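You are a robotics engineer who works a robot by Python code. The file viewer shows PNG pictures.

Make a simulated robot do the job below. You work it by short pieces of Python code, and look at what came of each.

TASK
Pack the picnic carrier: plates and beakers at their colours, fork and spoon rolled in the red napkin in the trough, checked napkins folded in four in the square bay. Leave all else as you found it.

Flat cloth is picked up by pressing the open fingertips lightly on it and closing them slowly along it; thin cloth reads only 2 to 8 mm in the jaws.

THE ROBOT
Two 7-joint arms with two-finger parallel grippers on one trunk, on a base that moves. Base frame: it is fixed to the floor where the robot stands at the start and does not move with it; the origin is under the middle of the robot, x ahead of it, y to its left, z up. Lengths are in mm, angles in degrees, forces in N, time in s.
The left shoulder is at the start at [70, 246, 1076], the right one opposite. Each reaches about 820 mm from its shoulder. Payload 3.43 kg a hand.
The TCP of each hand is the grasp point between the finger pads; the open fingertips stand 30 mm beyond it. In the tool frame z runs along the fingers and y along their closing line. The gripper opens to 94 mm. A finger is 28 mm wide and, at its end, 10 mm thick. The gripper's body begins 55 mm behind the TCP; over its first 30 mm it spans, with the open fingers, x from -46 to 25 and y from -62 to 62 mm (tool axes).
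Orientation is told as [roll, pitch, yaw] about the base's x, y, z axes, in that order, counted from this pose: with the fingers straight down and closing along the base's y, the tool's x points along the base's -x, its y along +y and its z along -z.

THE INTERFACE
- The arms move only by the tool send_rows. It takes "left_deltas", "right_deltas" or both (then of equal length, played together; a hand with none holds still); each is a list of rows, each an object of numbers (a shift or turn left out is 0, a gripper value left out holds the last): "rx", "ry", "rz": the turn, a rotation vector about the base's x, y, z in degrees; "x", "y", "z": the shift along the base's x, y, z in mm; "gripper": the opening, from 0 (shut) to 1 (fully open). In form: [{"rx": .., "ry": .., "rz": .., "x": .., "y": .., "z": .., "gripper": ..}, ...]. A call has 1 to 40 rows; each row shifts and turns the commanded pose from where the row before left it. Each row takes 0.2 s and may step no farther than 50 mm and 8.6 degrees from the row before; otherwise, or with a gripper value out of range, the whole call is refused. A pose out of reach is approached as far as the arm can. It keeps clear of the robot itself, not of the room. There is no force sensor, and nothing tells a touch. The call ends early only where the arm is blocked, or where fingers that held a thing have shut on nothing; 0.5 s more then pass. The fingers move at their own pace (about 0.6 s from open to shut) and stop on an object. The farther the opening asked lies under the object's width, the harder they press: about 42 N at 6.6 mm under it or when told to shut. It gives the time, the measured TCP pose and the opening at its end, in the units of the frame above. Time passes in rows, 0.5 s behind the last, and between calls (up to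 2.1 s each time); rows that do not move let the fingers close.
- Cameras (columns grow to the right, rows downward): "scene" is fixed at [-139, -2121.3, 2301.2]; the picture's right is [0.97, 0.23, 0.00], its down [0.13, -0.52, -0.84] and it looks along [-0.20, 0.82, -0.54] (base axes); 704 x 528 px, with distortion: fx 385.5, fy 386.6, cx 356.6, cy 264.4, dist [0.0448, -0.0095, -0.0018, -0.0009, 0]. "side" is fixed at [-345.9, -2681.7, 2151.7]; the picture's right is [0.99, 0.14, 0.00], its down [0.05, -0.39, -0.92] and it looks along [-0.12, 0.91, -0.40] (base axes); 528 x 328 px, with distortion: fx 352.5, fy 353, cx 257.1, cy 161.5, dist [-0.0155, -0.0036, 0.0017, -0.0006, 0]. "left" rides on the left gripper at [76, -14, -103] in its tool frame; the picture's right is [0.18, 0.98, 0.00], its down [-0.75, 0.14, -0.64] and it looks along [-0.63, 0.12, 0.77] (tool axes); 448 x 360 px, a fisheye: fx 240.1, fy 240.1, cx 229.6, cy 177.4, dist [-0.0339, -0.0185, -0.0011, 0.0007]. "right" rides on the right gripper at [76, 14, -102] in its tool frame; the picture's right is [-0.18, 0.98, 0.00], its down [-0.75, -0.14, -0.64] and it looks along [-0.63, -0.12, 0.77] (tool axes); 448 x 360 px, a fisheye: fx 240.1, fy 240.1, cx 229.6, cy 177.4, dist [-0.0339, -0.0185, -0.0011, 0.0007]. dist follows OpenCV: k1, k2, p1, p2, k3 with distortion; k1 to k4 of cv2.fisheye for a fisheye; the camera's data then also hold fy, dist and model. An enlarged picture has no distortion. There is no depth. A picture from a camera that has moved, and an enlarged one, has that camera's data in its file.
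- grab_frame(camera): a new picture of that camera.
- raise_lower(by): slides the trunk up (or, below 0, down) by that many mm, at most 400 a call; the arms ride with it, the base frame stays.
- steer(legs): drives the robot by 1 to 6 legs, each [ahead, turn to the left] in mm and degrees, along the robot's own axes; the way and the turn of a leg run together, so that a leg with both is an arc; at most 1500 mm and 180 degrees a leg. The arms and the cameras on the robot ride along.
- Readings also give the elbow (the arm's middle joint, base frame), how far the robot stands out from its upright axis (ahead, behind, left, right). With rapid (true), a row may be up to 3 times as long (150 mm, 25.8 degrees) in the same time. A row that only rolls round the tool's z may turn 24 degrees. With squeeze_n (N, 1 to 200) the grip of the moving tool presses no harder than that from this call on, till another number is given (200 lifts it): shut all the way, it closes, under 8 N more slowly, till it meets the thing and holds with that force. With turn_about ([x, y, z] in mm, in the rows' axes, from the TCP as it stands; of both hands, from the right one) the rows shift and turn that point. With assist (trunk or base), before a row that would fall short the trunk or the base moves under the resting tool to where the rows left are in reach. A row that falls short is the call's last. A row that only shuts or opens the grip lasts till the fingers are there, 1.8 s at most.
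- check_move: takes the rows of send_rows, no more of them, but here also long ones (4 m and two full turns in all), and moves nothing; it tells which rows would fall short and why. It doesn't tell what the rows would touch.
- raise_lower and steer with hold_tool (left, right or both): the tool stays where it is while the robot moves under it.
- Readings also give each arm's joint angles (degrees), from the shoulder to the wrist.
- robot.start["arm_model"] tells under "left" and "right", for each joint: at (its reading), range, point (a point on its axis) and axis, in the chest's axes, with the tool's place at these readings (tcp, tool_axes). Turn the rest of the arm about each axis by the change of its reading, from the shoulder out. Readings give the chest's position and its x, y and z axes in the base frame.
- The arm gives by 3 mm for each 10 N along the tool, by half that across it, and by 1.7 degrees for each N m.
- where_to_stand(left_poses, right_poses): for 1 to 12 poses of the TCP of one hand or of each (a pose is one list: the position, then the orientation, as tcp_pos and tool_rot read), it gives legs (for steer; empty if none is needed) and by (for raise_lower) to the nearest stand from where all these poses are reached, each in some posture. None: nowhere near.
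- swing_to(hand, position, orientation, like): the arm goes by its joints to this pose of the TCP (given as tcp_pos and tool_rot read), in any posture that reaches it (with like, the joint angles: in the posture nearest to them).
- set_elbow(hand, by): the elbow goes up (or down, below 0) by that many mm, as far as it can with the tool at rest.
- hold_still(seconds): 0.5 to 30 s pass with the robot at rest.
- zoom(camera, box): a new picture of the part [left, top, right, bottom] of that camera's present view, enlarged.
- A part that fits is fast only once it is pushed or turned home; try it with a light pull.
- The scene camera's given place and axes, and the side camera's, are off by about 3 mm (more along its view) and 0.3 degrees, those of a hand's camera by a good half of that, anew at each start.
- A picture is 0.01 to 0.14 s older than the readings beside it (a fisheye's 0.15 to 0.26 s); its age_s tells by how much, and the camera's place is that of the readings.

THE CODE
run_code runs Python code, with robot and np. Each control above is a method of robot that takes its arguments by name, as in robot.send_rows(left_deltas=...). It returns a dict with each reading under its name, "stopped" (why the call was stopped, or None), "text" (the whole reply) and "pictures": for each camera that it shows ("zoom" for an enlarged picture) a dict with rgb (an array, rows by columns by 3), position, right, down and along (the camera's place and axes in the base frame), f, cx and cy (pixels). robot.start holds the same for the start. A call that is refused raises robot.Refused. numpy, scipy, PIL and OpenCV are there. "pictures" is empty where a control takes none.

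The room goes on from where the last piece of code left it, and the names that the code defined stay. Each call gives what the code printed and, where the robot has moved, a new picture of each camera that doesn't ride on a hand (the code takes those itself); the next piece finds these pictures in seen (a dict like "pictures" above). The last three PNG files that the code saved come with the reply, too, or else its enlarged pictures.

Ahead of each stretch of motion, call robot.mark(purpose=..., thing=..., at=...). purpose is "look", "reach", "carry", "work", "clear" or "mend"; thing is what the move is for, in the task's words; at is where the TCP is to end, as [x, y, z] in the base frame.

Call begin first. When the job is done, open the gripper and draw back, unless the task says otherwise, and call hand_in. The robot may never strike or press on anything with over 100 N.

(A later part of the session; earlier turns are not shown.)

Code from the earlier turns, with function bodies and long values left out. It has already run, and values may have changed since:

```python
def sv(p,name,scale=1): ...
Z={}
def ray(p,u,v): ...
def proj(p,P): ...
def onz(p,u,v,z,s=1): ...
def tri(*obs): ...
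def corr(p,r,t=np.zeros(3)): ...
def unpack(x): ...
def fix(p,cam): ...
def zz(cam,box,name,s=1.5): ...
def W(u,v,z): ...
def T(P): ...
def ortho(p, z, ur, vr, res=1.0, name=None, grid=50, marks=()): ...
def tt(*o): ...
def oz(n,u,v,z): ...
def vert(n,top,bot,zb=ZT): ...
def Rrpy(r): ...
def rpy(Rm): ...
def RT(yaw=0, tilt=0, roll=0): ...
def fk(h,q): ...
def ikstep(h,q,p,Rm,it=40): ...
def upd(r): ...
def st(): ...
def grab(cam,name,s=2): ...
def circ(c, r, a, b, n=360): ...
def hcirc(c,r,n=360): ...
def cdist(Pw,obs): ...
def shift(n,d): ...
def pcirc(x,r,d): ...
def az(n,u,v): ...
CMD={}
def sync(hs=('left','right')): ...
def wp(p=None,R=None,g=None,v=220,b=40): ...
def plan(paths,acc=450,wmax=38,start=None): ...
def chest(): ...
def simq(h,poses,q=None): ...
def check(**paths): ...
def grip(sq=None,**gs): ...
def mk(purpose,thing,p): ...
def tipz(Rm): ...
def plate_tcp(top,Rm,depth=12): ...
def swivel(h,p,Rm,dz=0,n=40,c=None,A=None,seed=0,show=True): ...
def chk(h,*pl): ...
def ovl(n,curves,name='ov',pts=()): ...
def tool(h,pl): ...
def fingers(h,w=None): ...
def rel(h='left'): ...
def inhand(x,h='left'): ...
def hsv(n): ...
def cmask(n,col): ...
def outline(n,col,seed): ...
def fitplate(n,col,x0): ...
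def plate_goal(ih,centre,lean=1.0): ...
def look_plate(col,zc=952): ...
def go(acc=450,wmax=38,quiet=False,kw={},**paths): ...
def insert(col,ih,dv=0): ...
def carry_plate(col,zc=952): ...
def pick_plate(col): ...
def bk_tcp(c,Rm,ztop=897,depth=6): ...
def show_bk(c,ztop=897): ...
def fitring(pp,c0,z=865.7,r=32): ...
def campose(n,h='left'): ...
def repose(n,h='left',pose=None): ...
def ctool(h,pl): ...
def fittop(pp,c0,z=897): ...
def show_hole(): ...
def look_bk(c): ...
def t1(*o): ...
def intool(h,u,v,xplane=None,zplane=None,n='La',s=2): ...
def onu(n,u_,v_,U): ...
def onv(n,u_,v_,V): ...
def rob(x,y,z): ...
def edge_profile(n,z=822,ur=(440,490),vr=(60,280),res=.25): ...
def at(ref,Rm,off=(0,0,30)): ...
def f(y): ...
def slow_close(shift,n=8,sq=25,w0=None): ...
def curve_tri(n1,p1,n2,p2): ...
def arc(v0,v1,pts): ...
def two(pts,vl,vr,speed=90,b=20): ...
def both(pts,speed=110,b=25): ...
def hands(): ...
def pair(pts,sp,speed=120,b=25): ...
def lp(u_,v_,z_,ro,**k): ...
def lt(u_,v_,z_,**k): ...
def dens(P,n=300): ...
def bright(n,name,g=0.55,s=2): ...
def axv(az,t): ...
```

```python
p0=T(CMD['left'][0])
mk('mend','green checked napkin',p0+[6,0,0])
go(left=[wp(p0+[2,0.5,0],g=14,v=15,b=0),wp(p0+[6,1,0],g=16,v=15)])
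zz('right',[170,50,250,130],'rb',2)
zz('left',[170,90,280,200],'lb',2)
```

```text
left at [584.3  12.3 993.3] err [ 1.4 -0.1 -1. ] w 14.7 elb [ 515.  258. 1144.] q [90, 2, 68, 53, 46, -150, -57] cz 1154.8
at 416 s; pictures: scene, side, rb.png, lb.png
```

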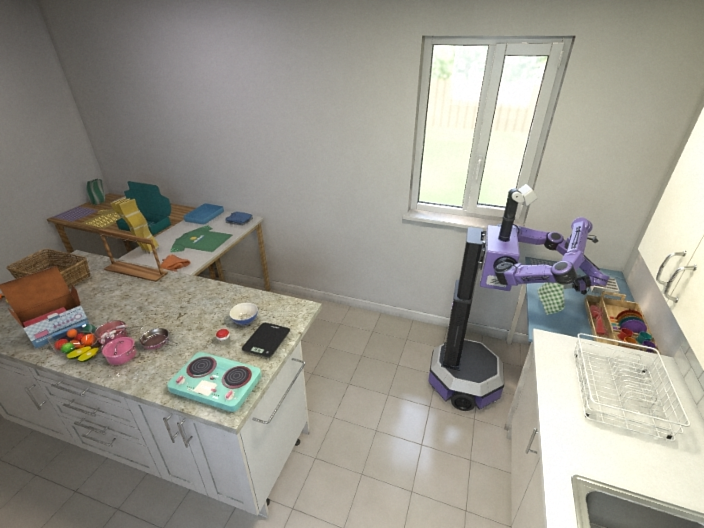

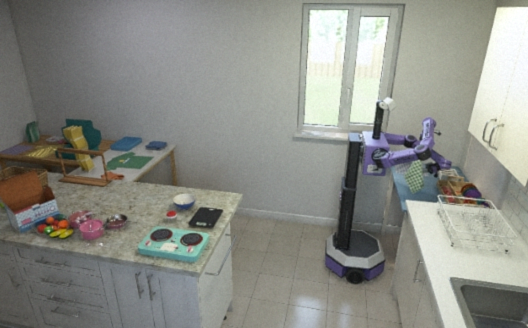

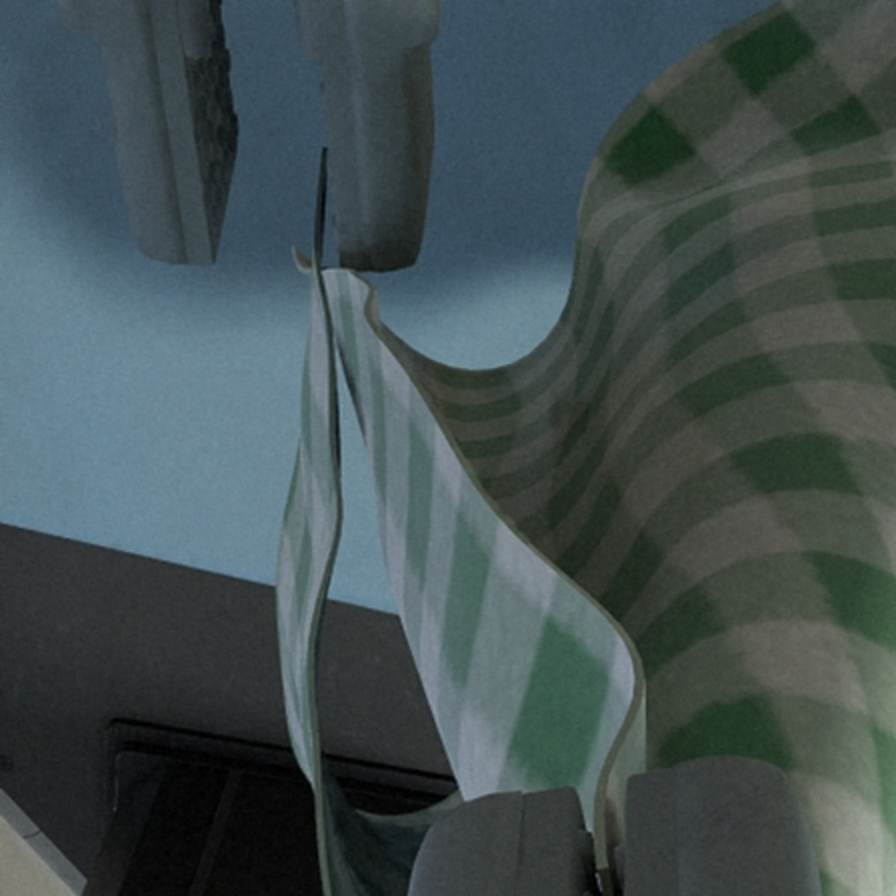

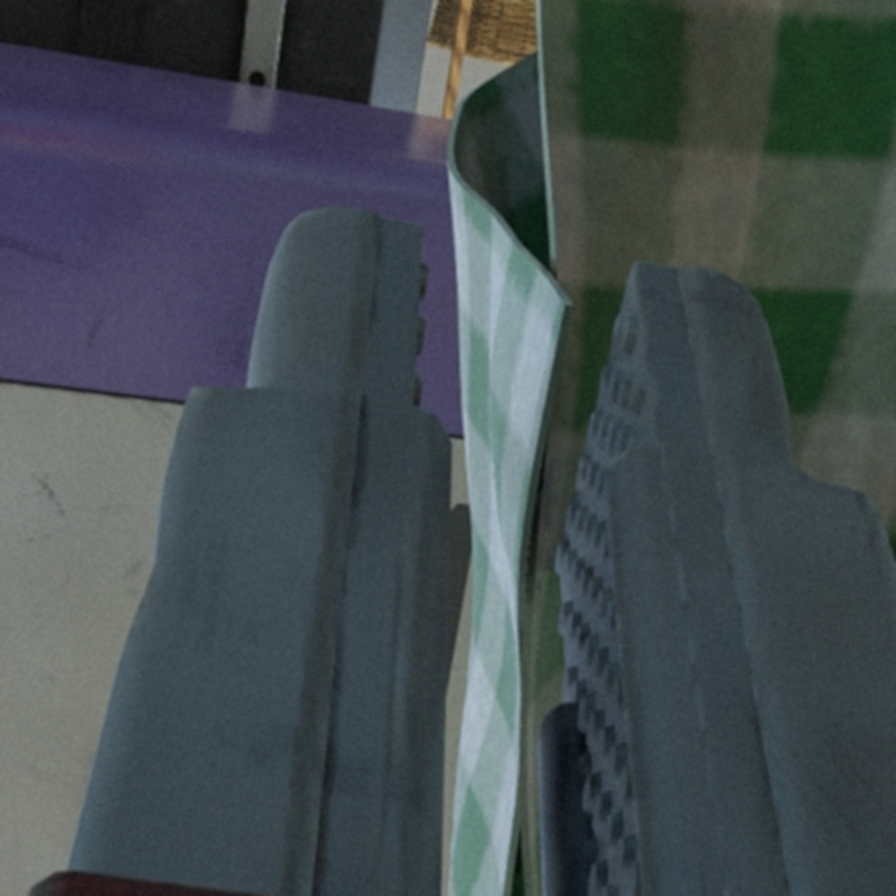

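```python
print('A2',tt(('rb',325,150),('lb',570,303)))
print('tip upper',tt(('rb',340,270),('lb',556,572)),'tip lower',tt(('rb',335,225),('lb',637,265)))
# B4 edge: match along the visible edge in rb
ed=dens(np.array([(295,248),(300,268),(330,268),(358,272),(376,295),(372,318),(400,345),(450,440)],float),120)
for p in ((545,130),(553,265),(552,400),(535,550),(525,700),(520,830)):
    res=[(max(r),T(X).round(0).tolist(),q.round(0).tolist()) for q in ed for X,r in [tri((Z['lb'],p[0],p[1],2),(Z['rb'],q[0],q[1],2))]]
    print(p,sorted(res)[0])
zz('right',[187,62,217,92],'rb2',2); bright('rb2','b2',0.6)
```

```text
A2 (array([565.,   6., 972.]), [0.5, 0.5])
tip upper (array([557.,  -0., 997.]), [0.7, 0.7]) tip lower (array([557.,   1., 970.]), [3.3, 3.3])
(545, 130) (0.0, [547.0, 4.0, 961.0], [331.0, 268.0])
(553, 265) (0.1, [550.0, 2.0, 972.0], [340.0, 269.0])
(552, 400) (0.0, [553.0, 1.0, 983.0], [342.0, 270.0])
(535, 550) (0.0, [556.0, 1.0, 995.0], [335.0, 269.0])
(525, 700) (0.0, [560.0, 1.0, 1008.0], [333.0, 268.0])
(520, 830) (0.0, [563.0, -0.0, 1019.0], [333.0, 268.0])
at 417 s; pictures: rb2.png, b2.png
```

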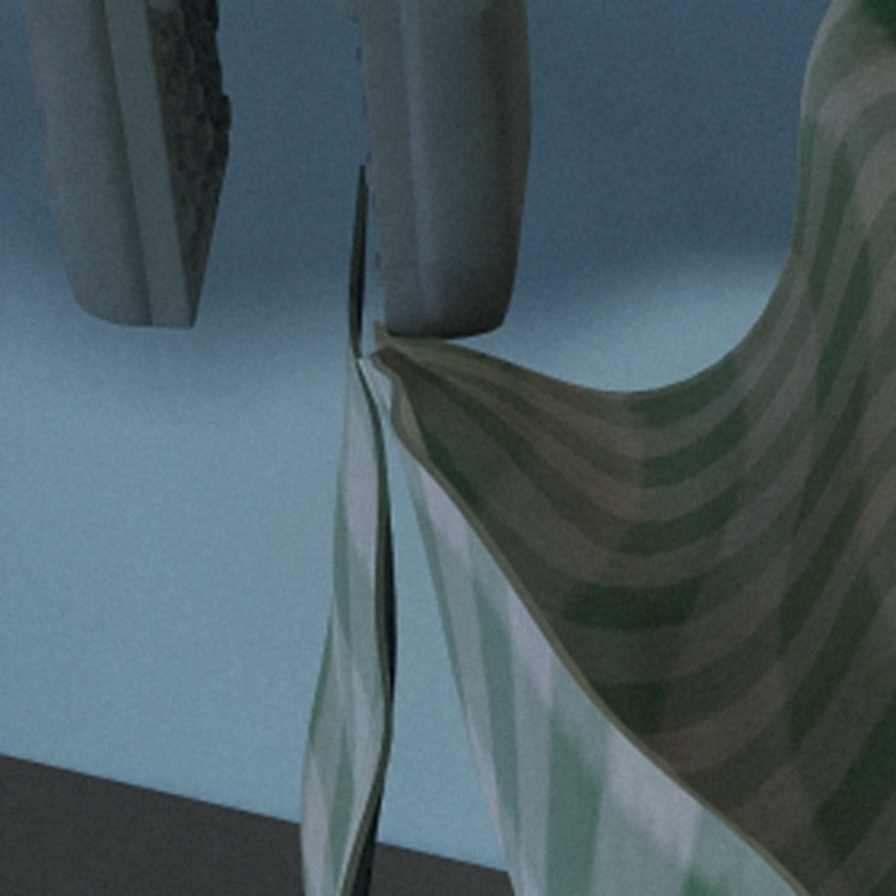

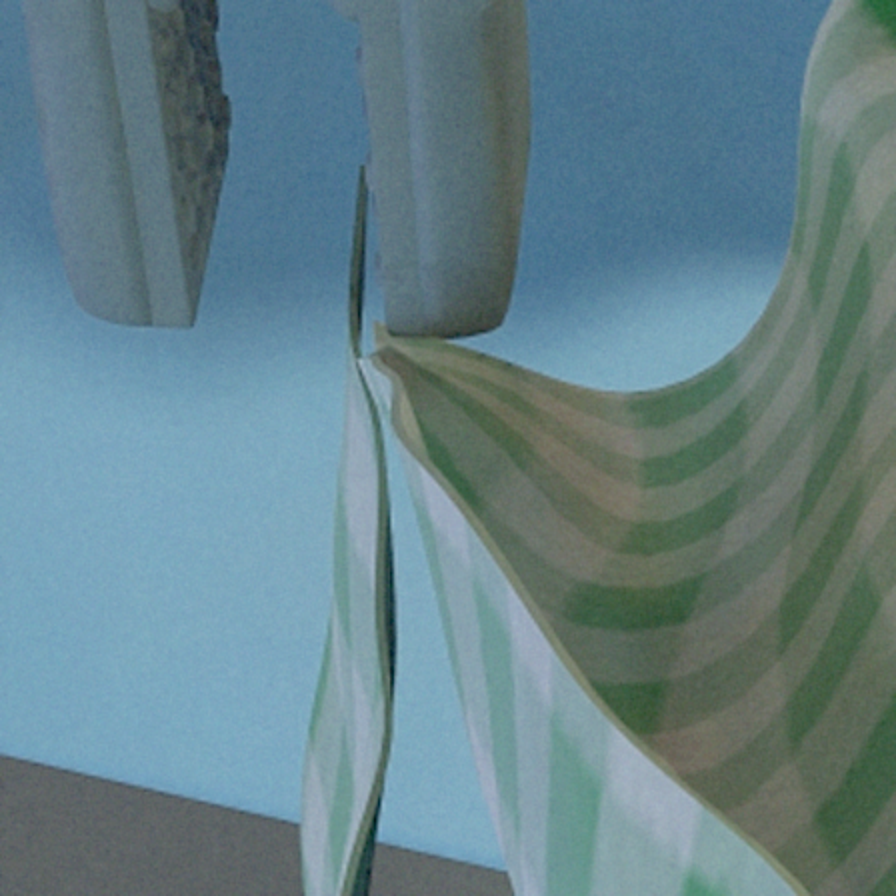

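```python
p0=T(CMD['left'][0]); ey=np.array([-np.sin(np.radians(12)),np.cos(np.radians(12)),0]); ef=-axv(12,72)
mk('mend','green checked napkin',p0+ey*18+[0,0,-4])
go(left=[wp(p0+ey*18+[0,0,-4],g=14,v=25)])
zz('right',[170,50,250,130],'rb',2)
zz('left',[170,90,280,200],'lb',2)
```

```text
left at [580.8  29.6 988.6] err [ 1.6 -0.4 -1.7] w 14.7 elb [ 514.  276. 1145.] q [90, 6, 68, 57, 44, -148, -59] cz 1154.8
at 420 s; pictures: scene, side, rb.png, lb.png
```

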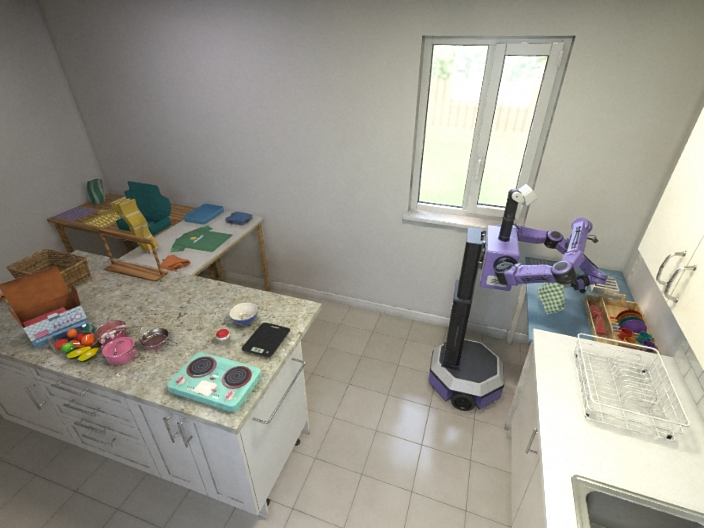

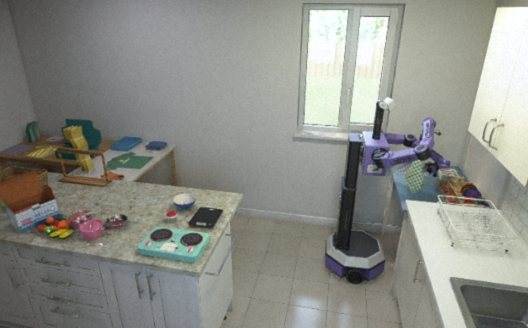

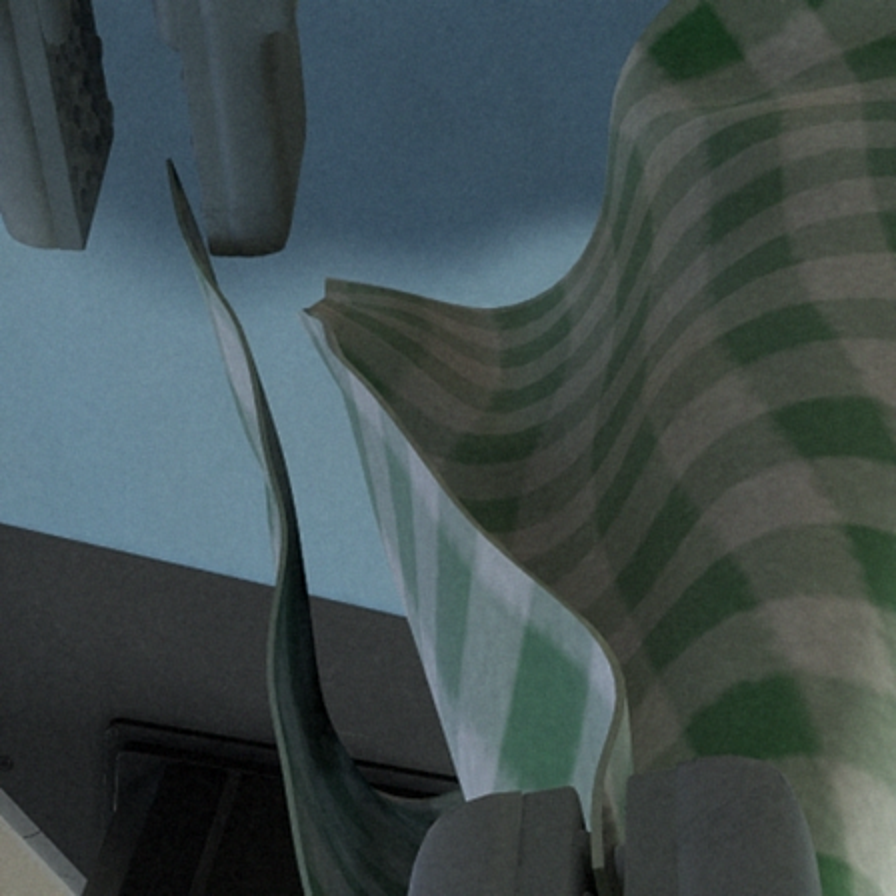

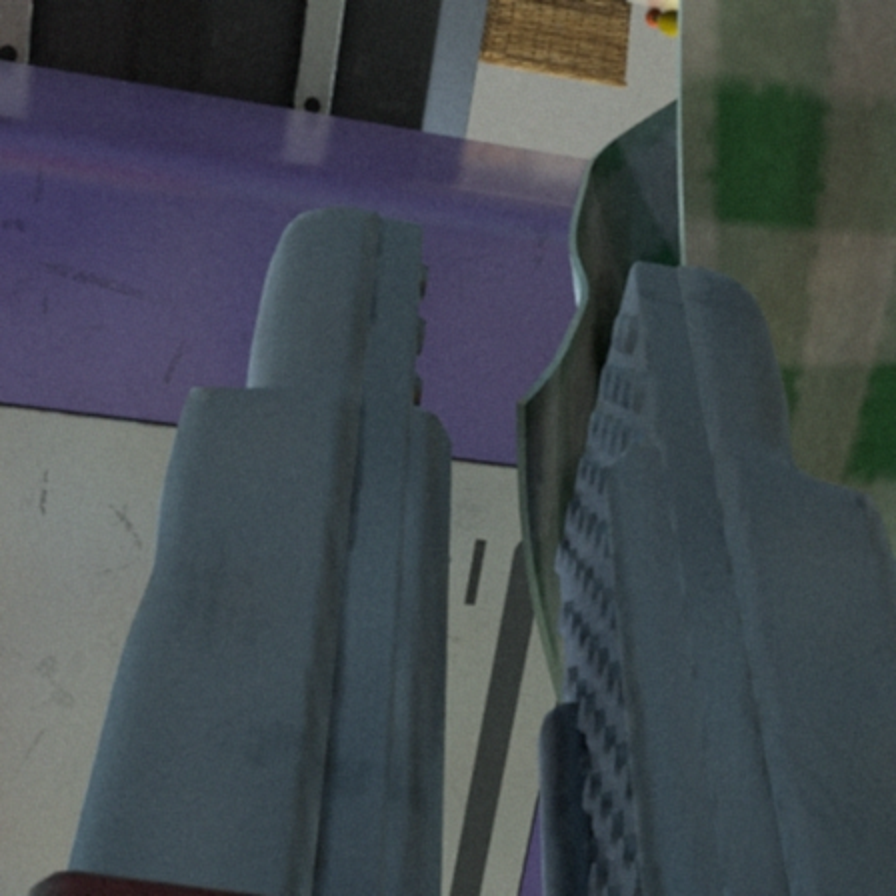

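```python
print('A2',tt(('rb',170,160),('lb',520,402)))
d=ef*7+np.array([0,0,4.5])-ey*2
slow_close(dict(left=tuple(d)),n=5,sq=35)
zz('right',[160,50,240,130],'rb',2)
zz('left',[170,90,280,200],'lb',2)
```

```text
A2 (array([560.,  26., 977.]), [1.1, 1.1])
left width 1.6 at [574.5  26.7 991.5] None
at 422 s; pictures: scene, side, rb.png, lb.png
```

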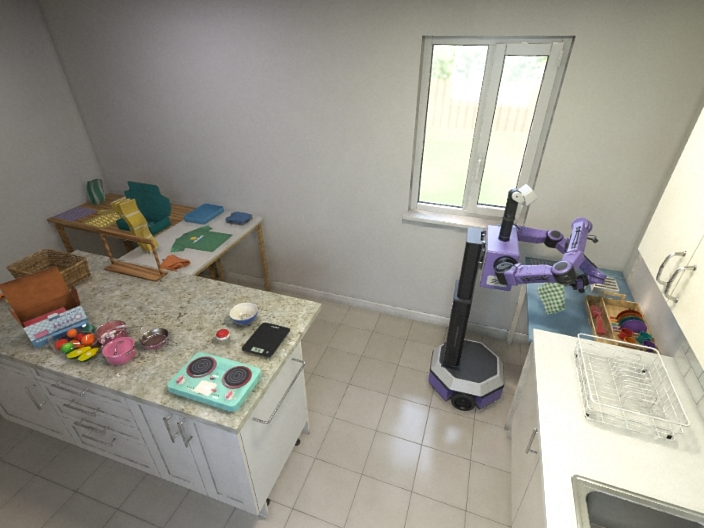

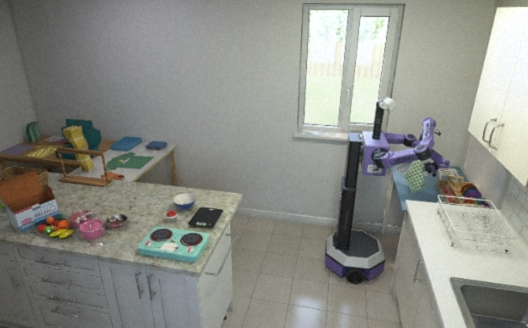

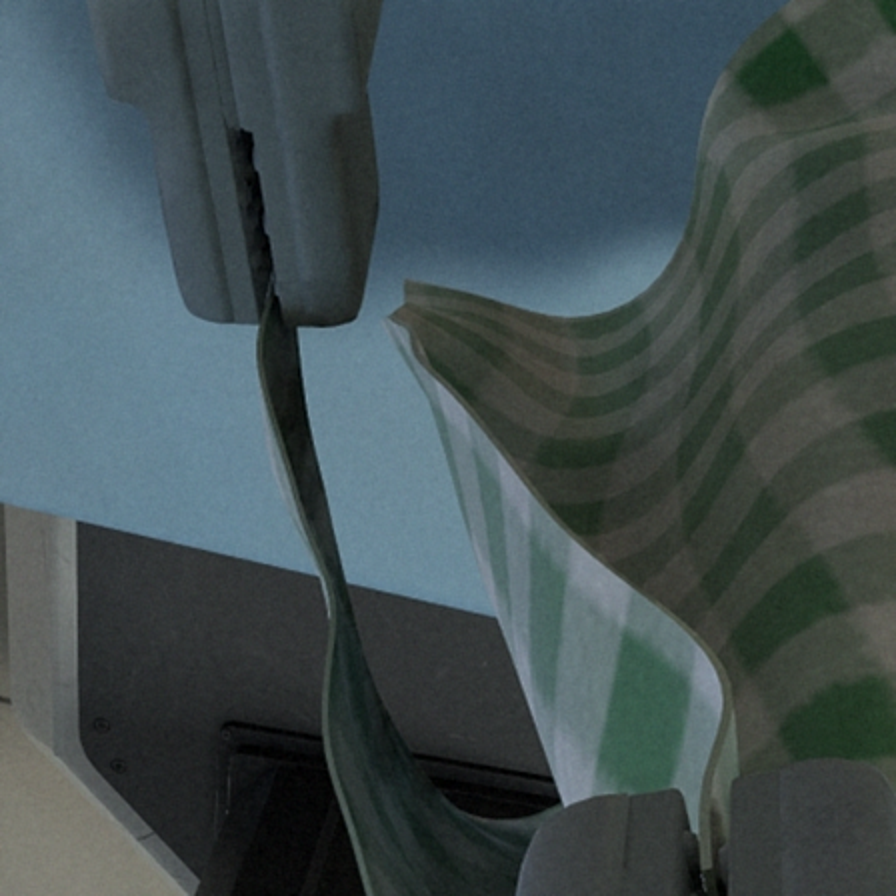

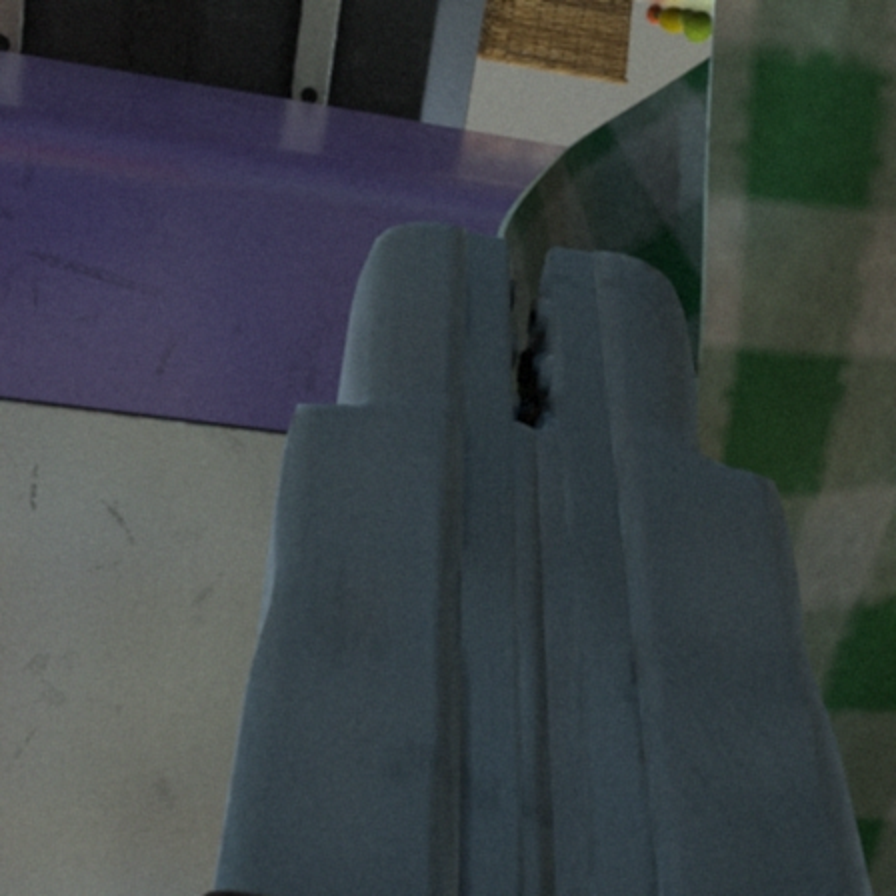

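```python
def tw(p,Rm,**k): return wp(at(p,Rm),Rm,**k)
PL=[tw((560,70,1025),RT(-140,55),v=130),tw((562,110,1085),RT(-112,30),v=130),tw((559,136,1115),RT(-90,0),v=90)]
PR=[tw((566,-58,1168),RT(168)),tw((563,-85,1148),RT(128)),tw((560,-107,1115),RT(90))]
rows,poses=plan(dict(left=PL,right=PR))
tipd=[np.linalg.norm((a[0]+a[1][:,2]*25)-(b[0]+b[1][:,2]*25)) for a,b in zip(poses['left'],poses['right'])]
print(np.round(tipd))
check(left=PL,right=PR)
```

```text
[203. 199. 196. 194. 193. 193. 193. 193. 196. 200. 206. 211. 216. 221.
 226. 233. 239. 243.]
left rows 18 qmin [  91.   10.   57.   63.  -16. -140.  -68.] qmax [149.  48.  72. 113.  36. -87.  -3.] err 0.0 elbow v 296.0 462.0 z 1152.0
right rows 18 qmin [ 119.   32.   68.  102.  -18. -136.  -71.] qmax [ 141.   44.   99.  117.   -9. -108.   13.] err 0.2 elbow v -409.0 -349.0 z 1284.0
every row is in reach
at 422 s; pictures: scene, side
```

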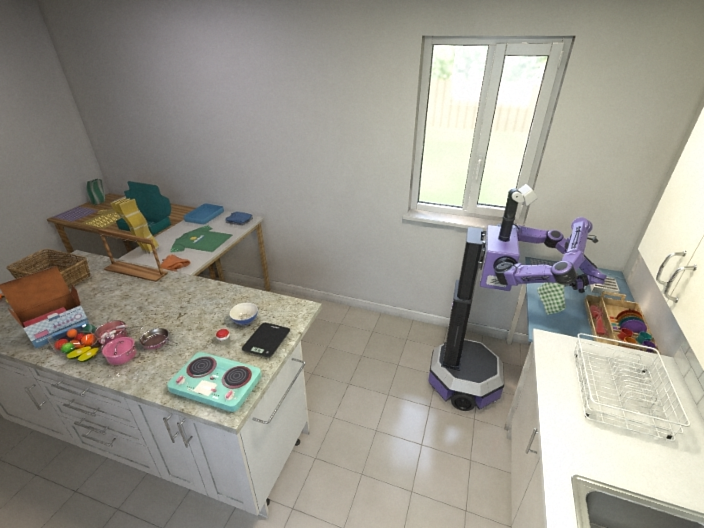

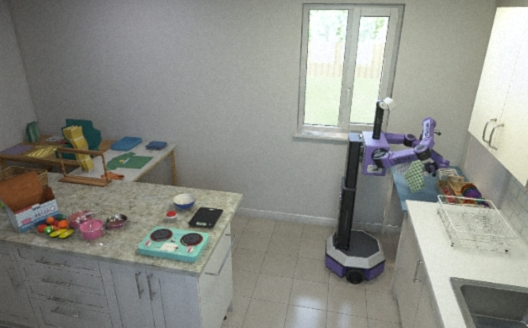

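```python
PL[-1]=tw((559,136,1115),RT(-90,-6),v=90)
mk('mend','green checked napkin',PL[-1]['p'])
go(left=PL,right=PR,wmax=32)
grab('left','L0'); grab('right','R0'); hands()
zz('scene',[520,245,600,330],'a1',1.5)
zz('side',[390,140,455,205],'a2',2)
```

```text
left at [ 561.2  132.6 1144. ] err [ 2.2 -0.3 -0.8] w 1.6 elb [ 369.  386. 1373.] q [148, 29, 58, 110, -14, -102, 0] cz 1157.0
right at [ 560.2 -107.5 1144.1] err [ 0.2 -0.5 -0.9] w 1.6 elb [ 416. -410. 1321.] q [139, 45, 69, 117, -18, -109, 14] cz 1157.0
at 428 s; pictures: scene, side, both.png, a1.png, a2.png
```

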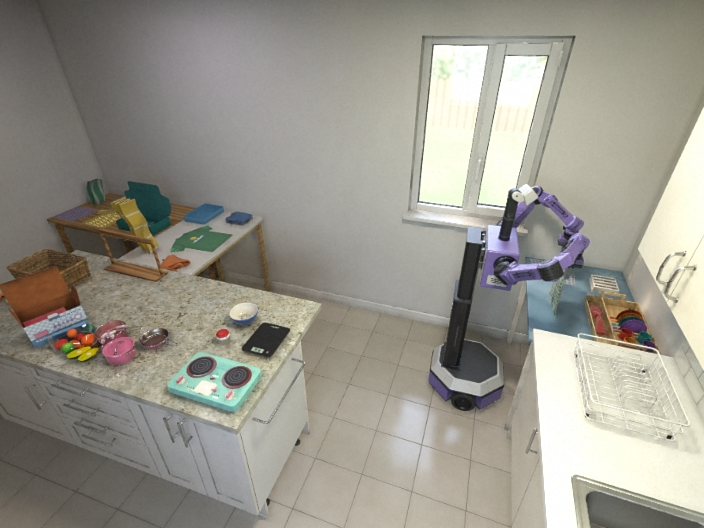

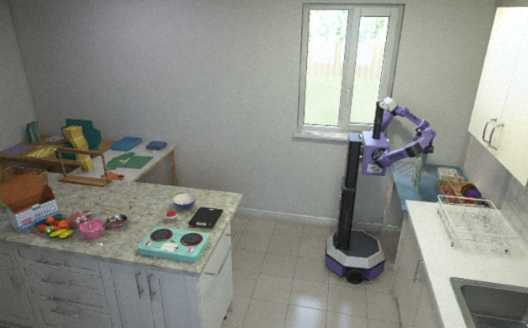

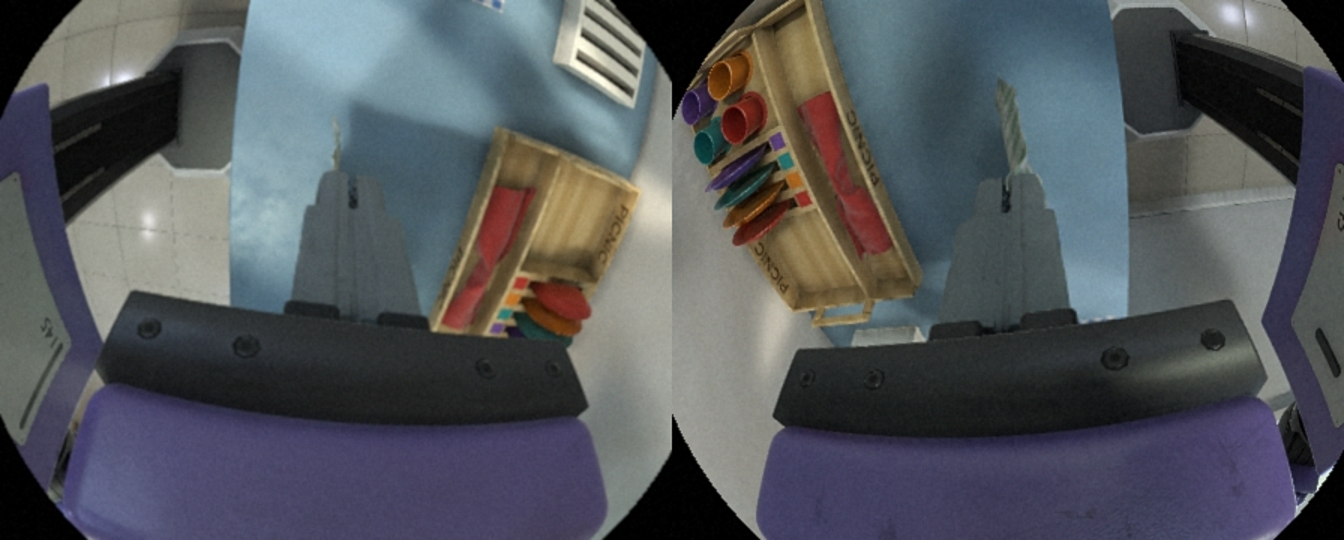

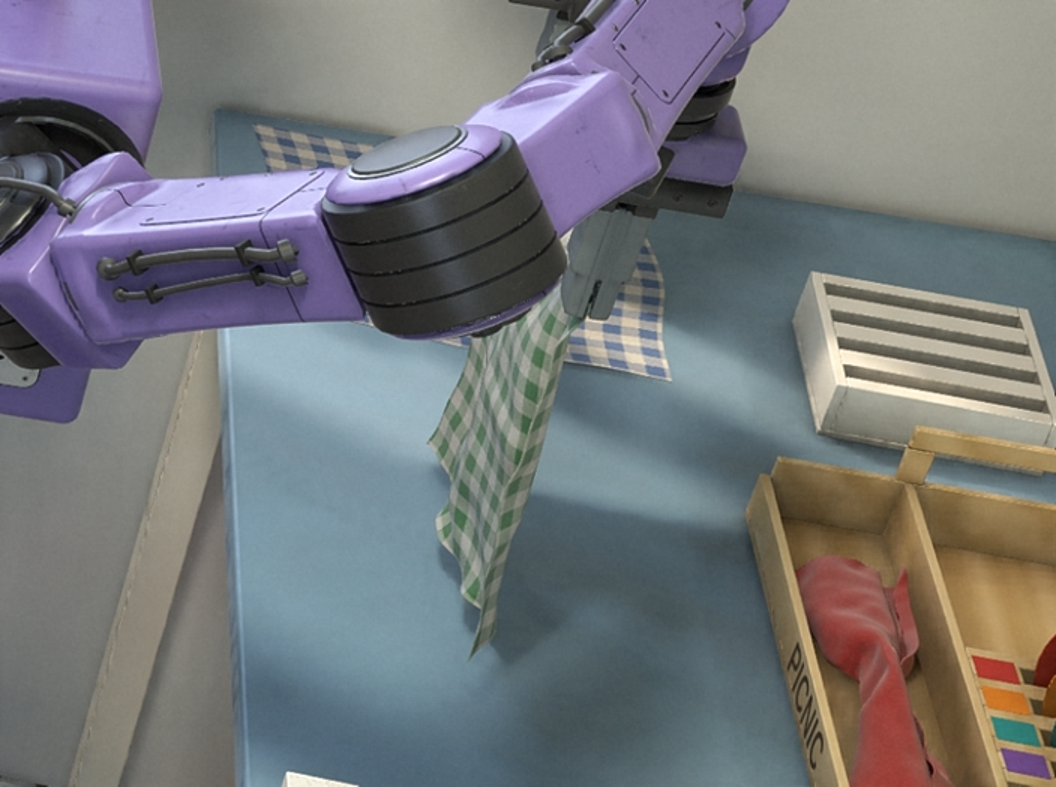

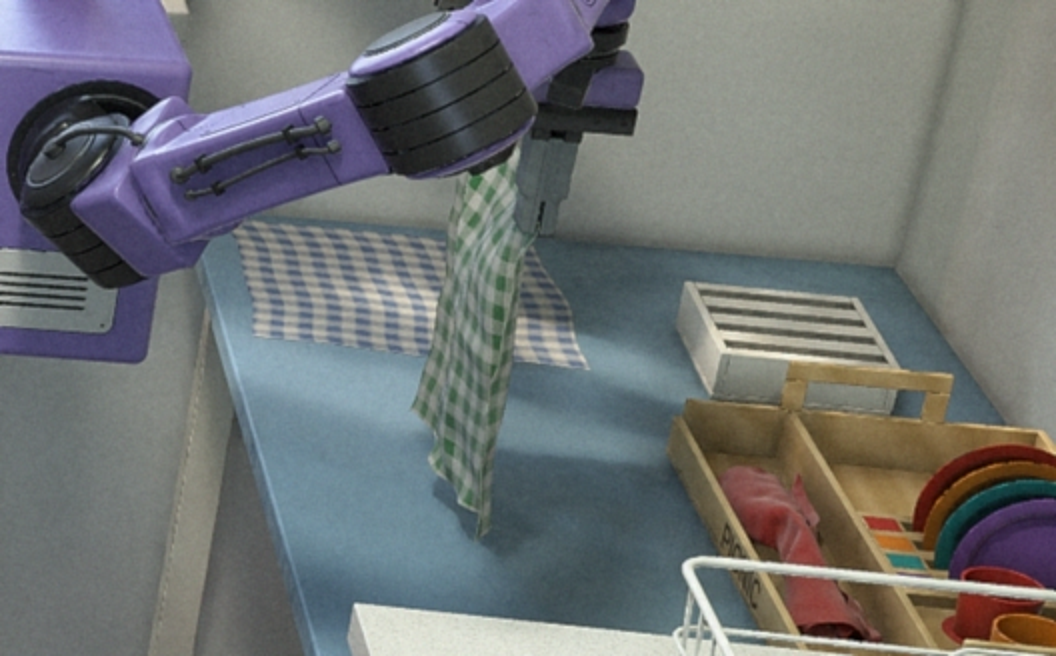

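```python
def both(pts,vl,vr,speed=110,b=25,tl=-6,tr=0,dl=-1.8):
    L_=[];R_=[]
    for u_,z_,ro in pts:
        a,c=RT(-90,tl,ro),RT(90,tr,-ro)
        L_.append(tw((u_+dl,vl,z_),a,v=speed,b=b)); R_.append(tw((u_,vr,z_),c,v=speed,b=b))
    return dict(left=L_,right=R_)
P=both([(588,1080,-4),(660,1012,-8),(715,950,-5)],139,-110,speed=100)
mk('work','green checked napkin',P['left'][-1]['p'])
go(**P)
grab('left','L0'); grab('right','R0'); hands()
zz('scene',[530,270,605,335],'a1',1.5)
zz('side',[395,155,455,205],'a2',2)
```

```text
left at [717.5 135.3 978.6] err [ 1.6 -0.6 -1.1] w 1.6 elb [ 486.  318. 1268.] q [116, 14, 52, 76, -29, -92, -18] cz 1156.4
right at [ 717.3 -109.9  979.2] err [-0.3  0.1 -0.7] w 1.6 elb [ 508. -350. 1233.] q [110, 32, 65, 86, -39, -96, -10] cz 1156.4
at 432 s; pictures: scene, side, both.png, a1.png, a2.png
```

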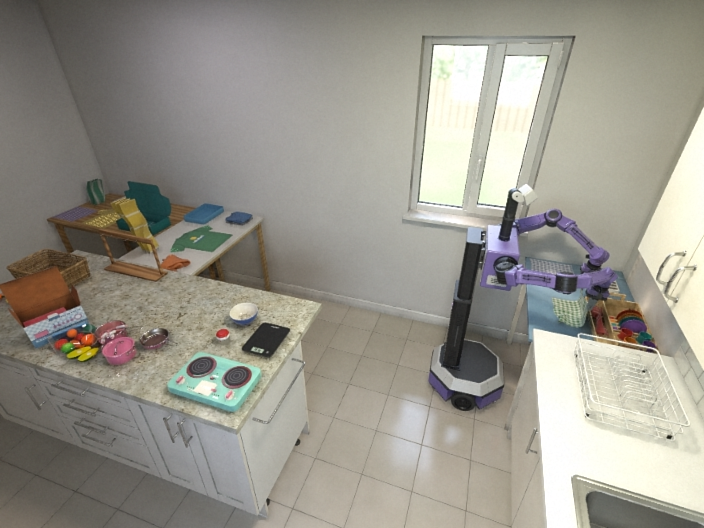

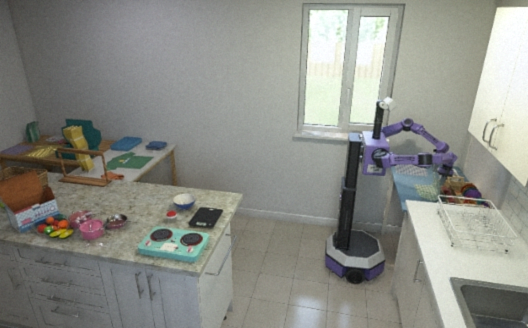

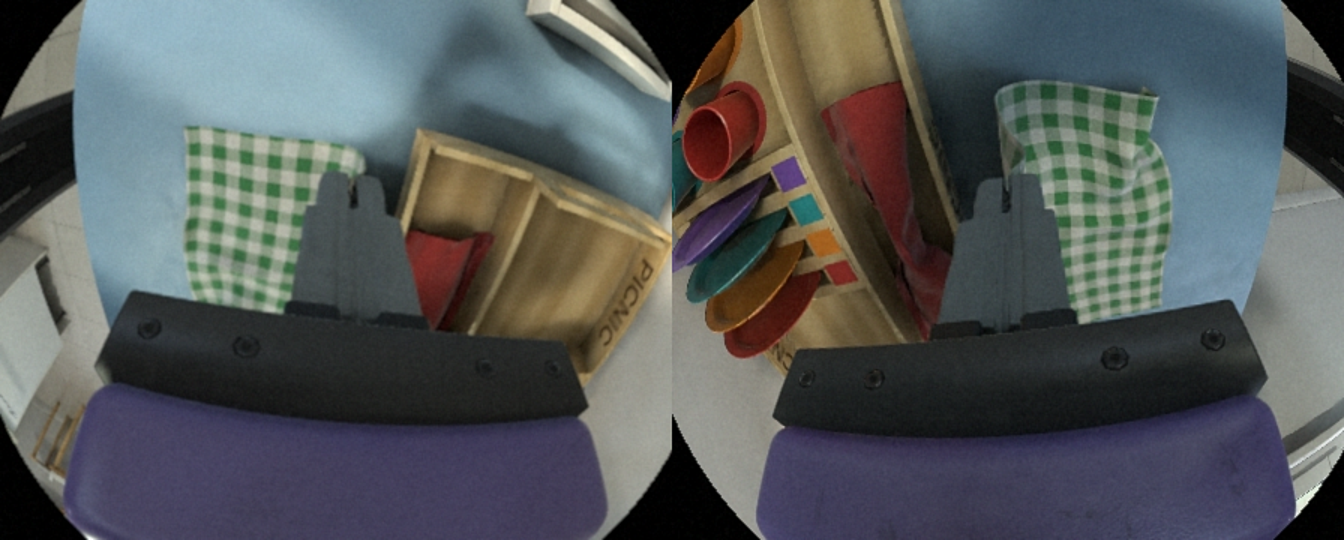

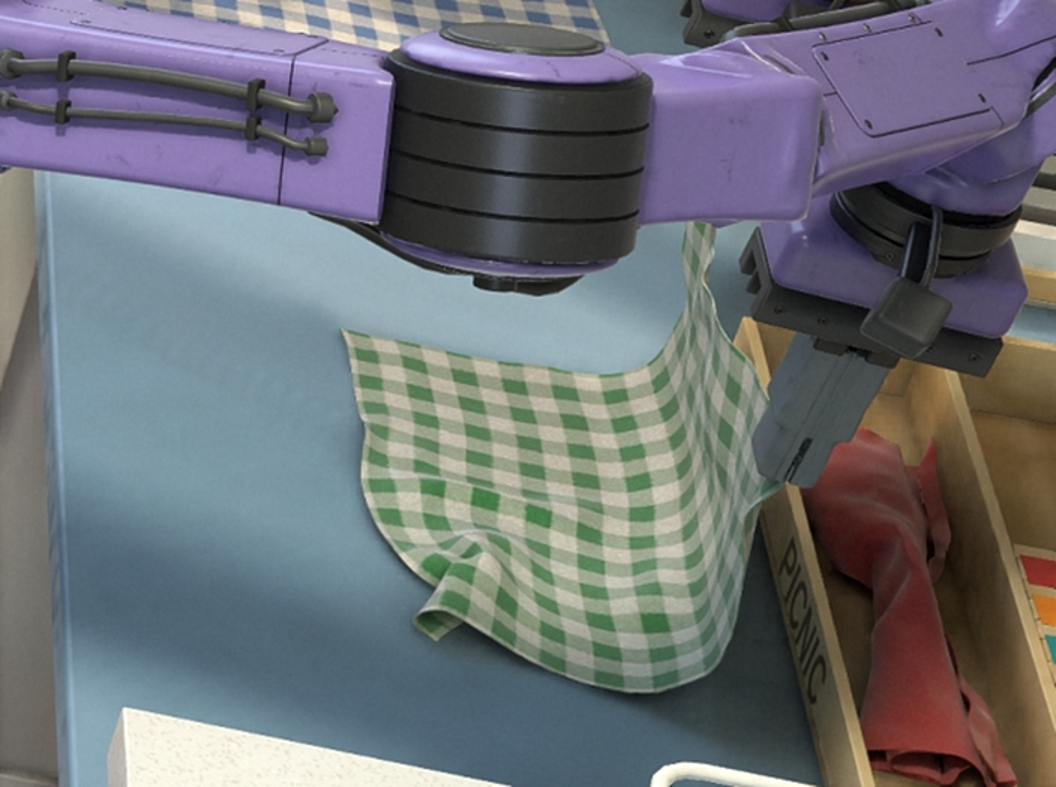

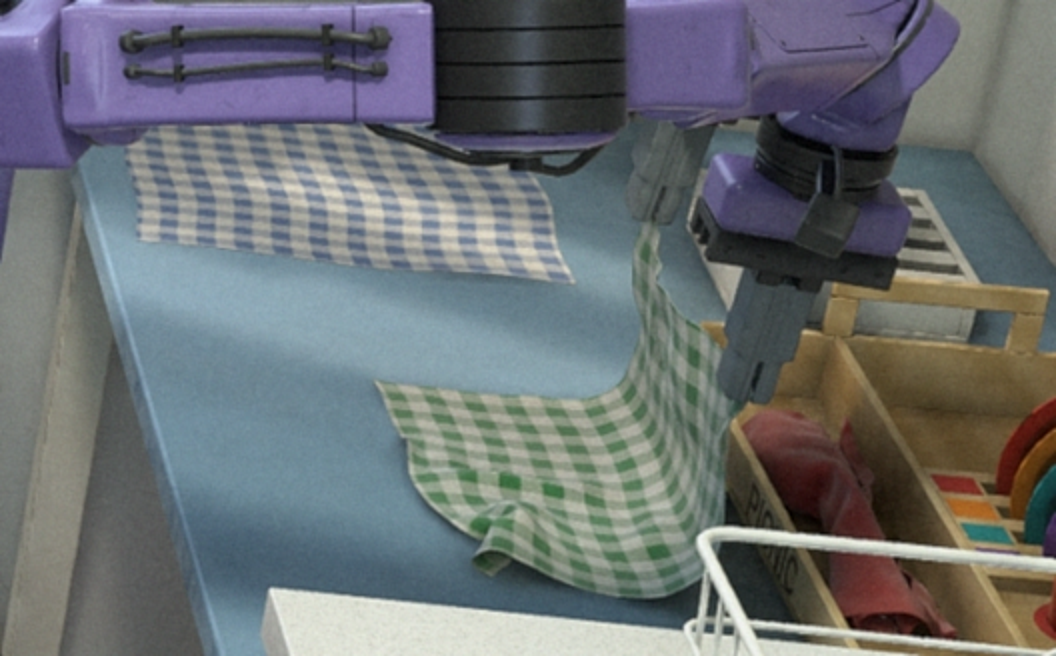

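```python
zz('right',[235,40,345,150],'rb',2)
zz('scene',[553,303,580,330],'a3',1.5)
print('B3',oz('a1',343,329,821),'B4 bits',oz('a1',435,640,821),oz('a1',415,618,830))
ortho(Z['R0'],821,(540,740),(-170,170),0.4,'o1',50)
```

```text
B3 [575.6 135.1 821. ] B4 bits [ 600.6 -115.1  821. ] [ 589.8 -113.3  830. ]
at 432 s; pictures: rb.png, a3.png, o1.png
```

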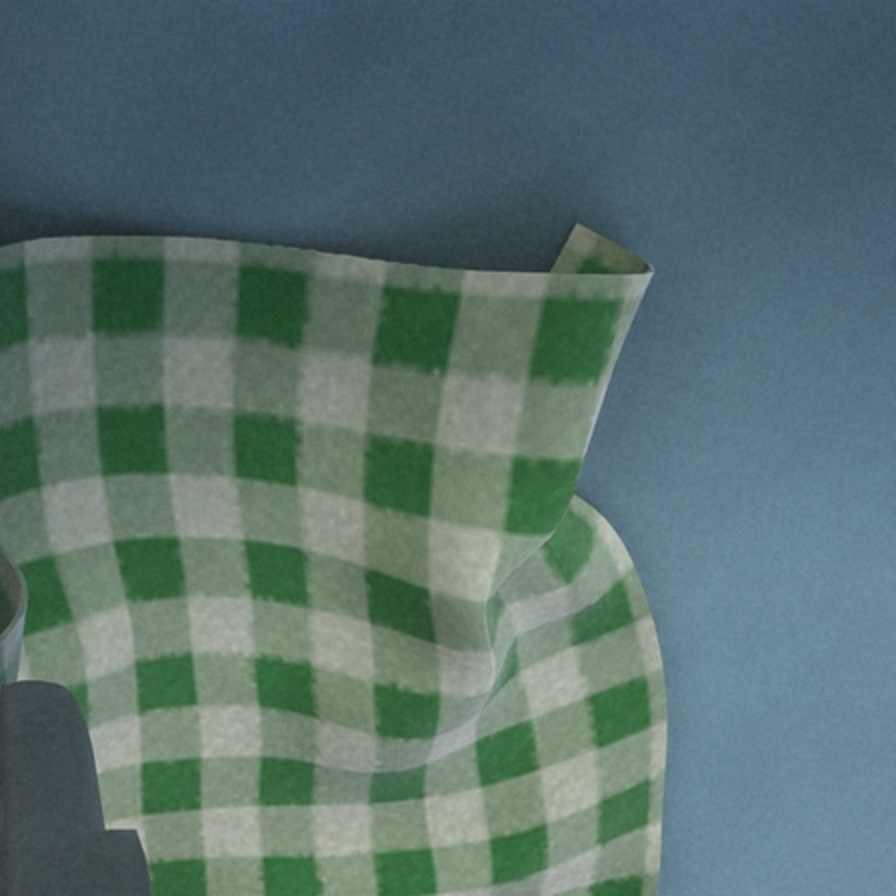

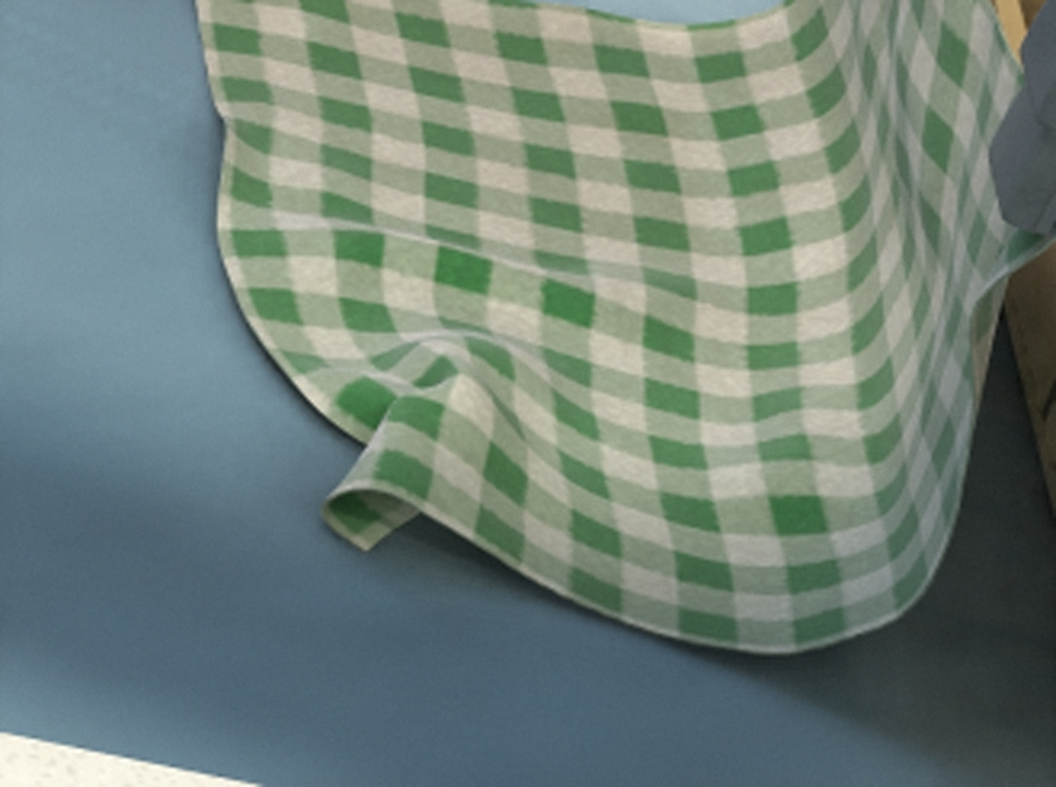

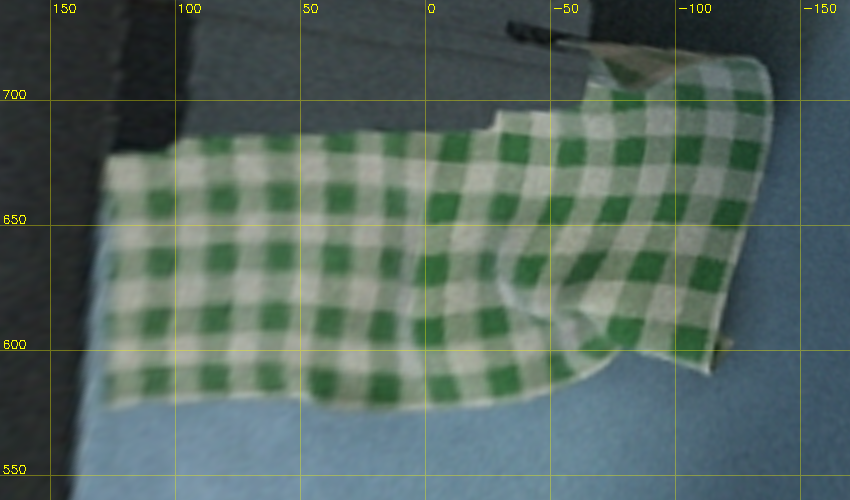

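```python
P=both([(722,1040,0),(728,1108,0)],140.5,-111.5,speed=80)
mk('mend','green checked napkin',P['left'][-1]['p'])
go(**P)
zz('scene',[545,265,615,335],'a1',1.5)
zz('side',[405,145,465,205],'a2',2)
grab('left','L0'); grab('right','R0'); hands()
```

```text
left at [ 728.3  137.5 1136.5] err [ 2.1  0.1 -1.3] w 1.6 elb [ 453.  311. 1327.] q [129, 13, 56, 68, -16, -109, -15] cz 1157.2
right at [ 728.4 -111.3 1137. ] err [ 0.4  0.2 -1. ] w 1.6 elb [ 484. -339. 1296.] q [124, 29, 69, 78, -23, -114, -5] cz 1157.2
at 437 s; pictures: scene, side, L0.png, R0.png, both.png
```

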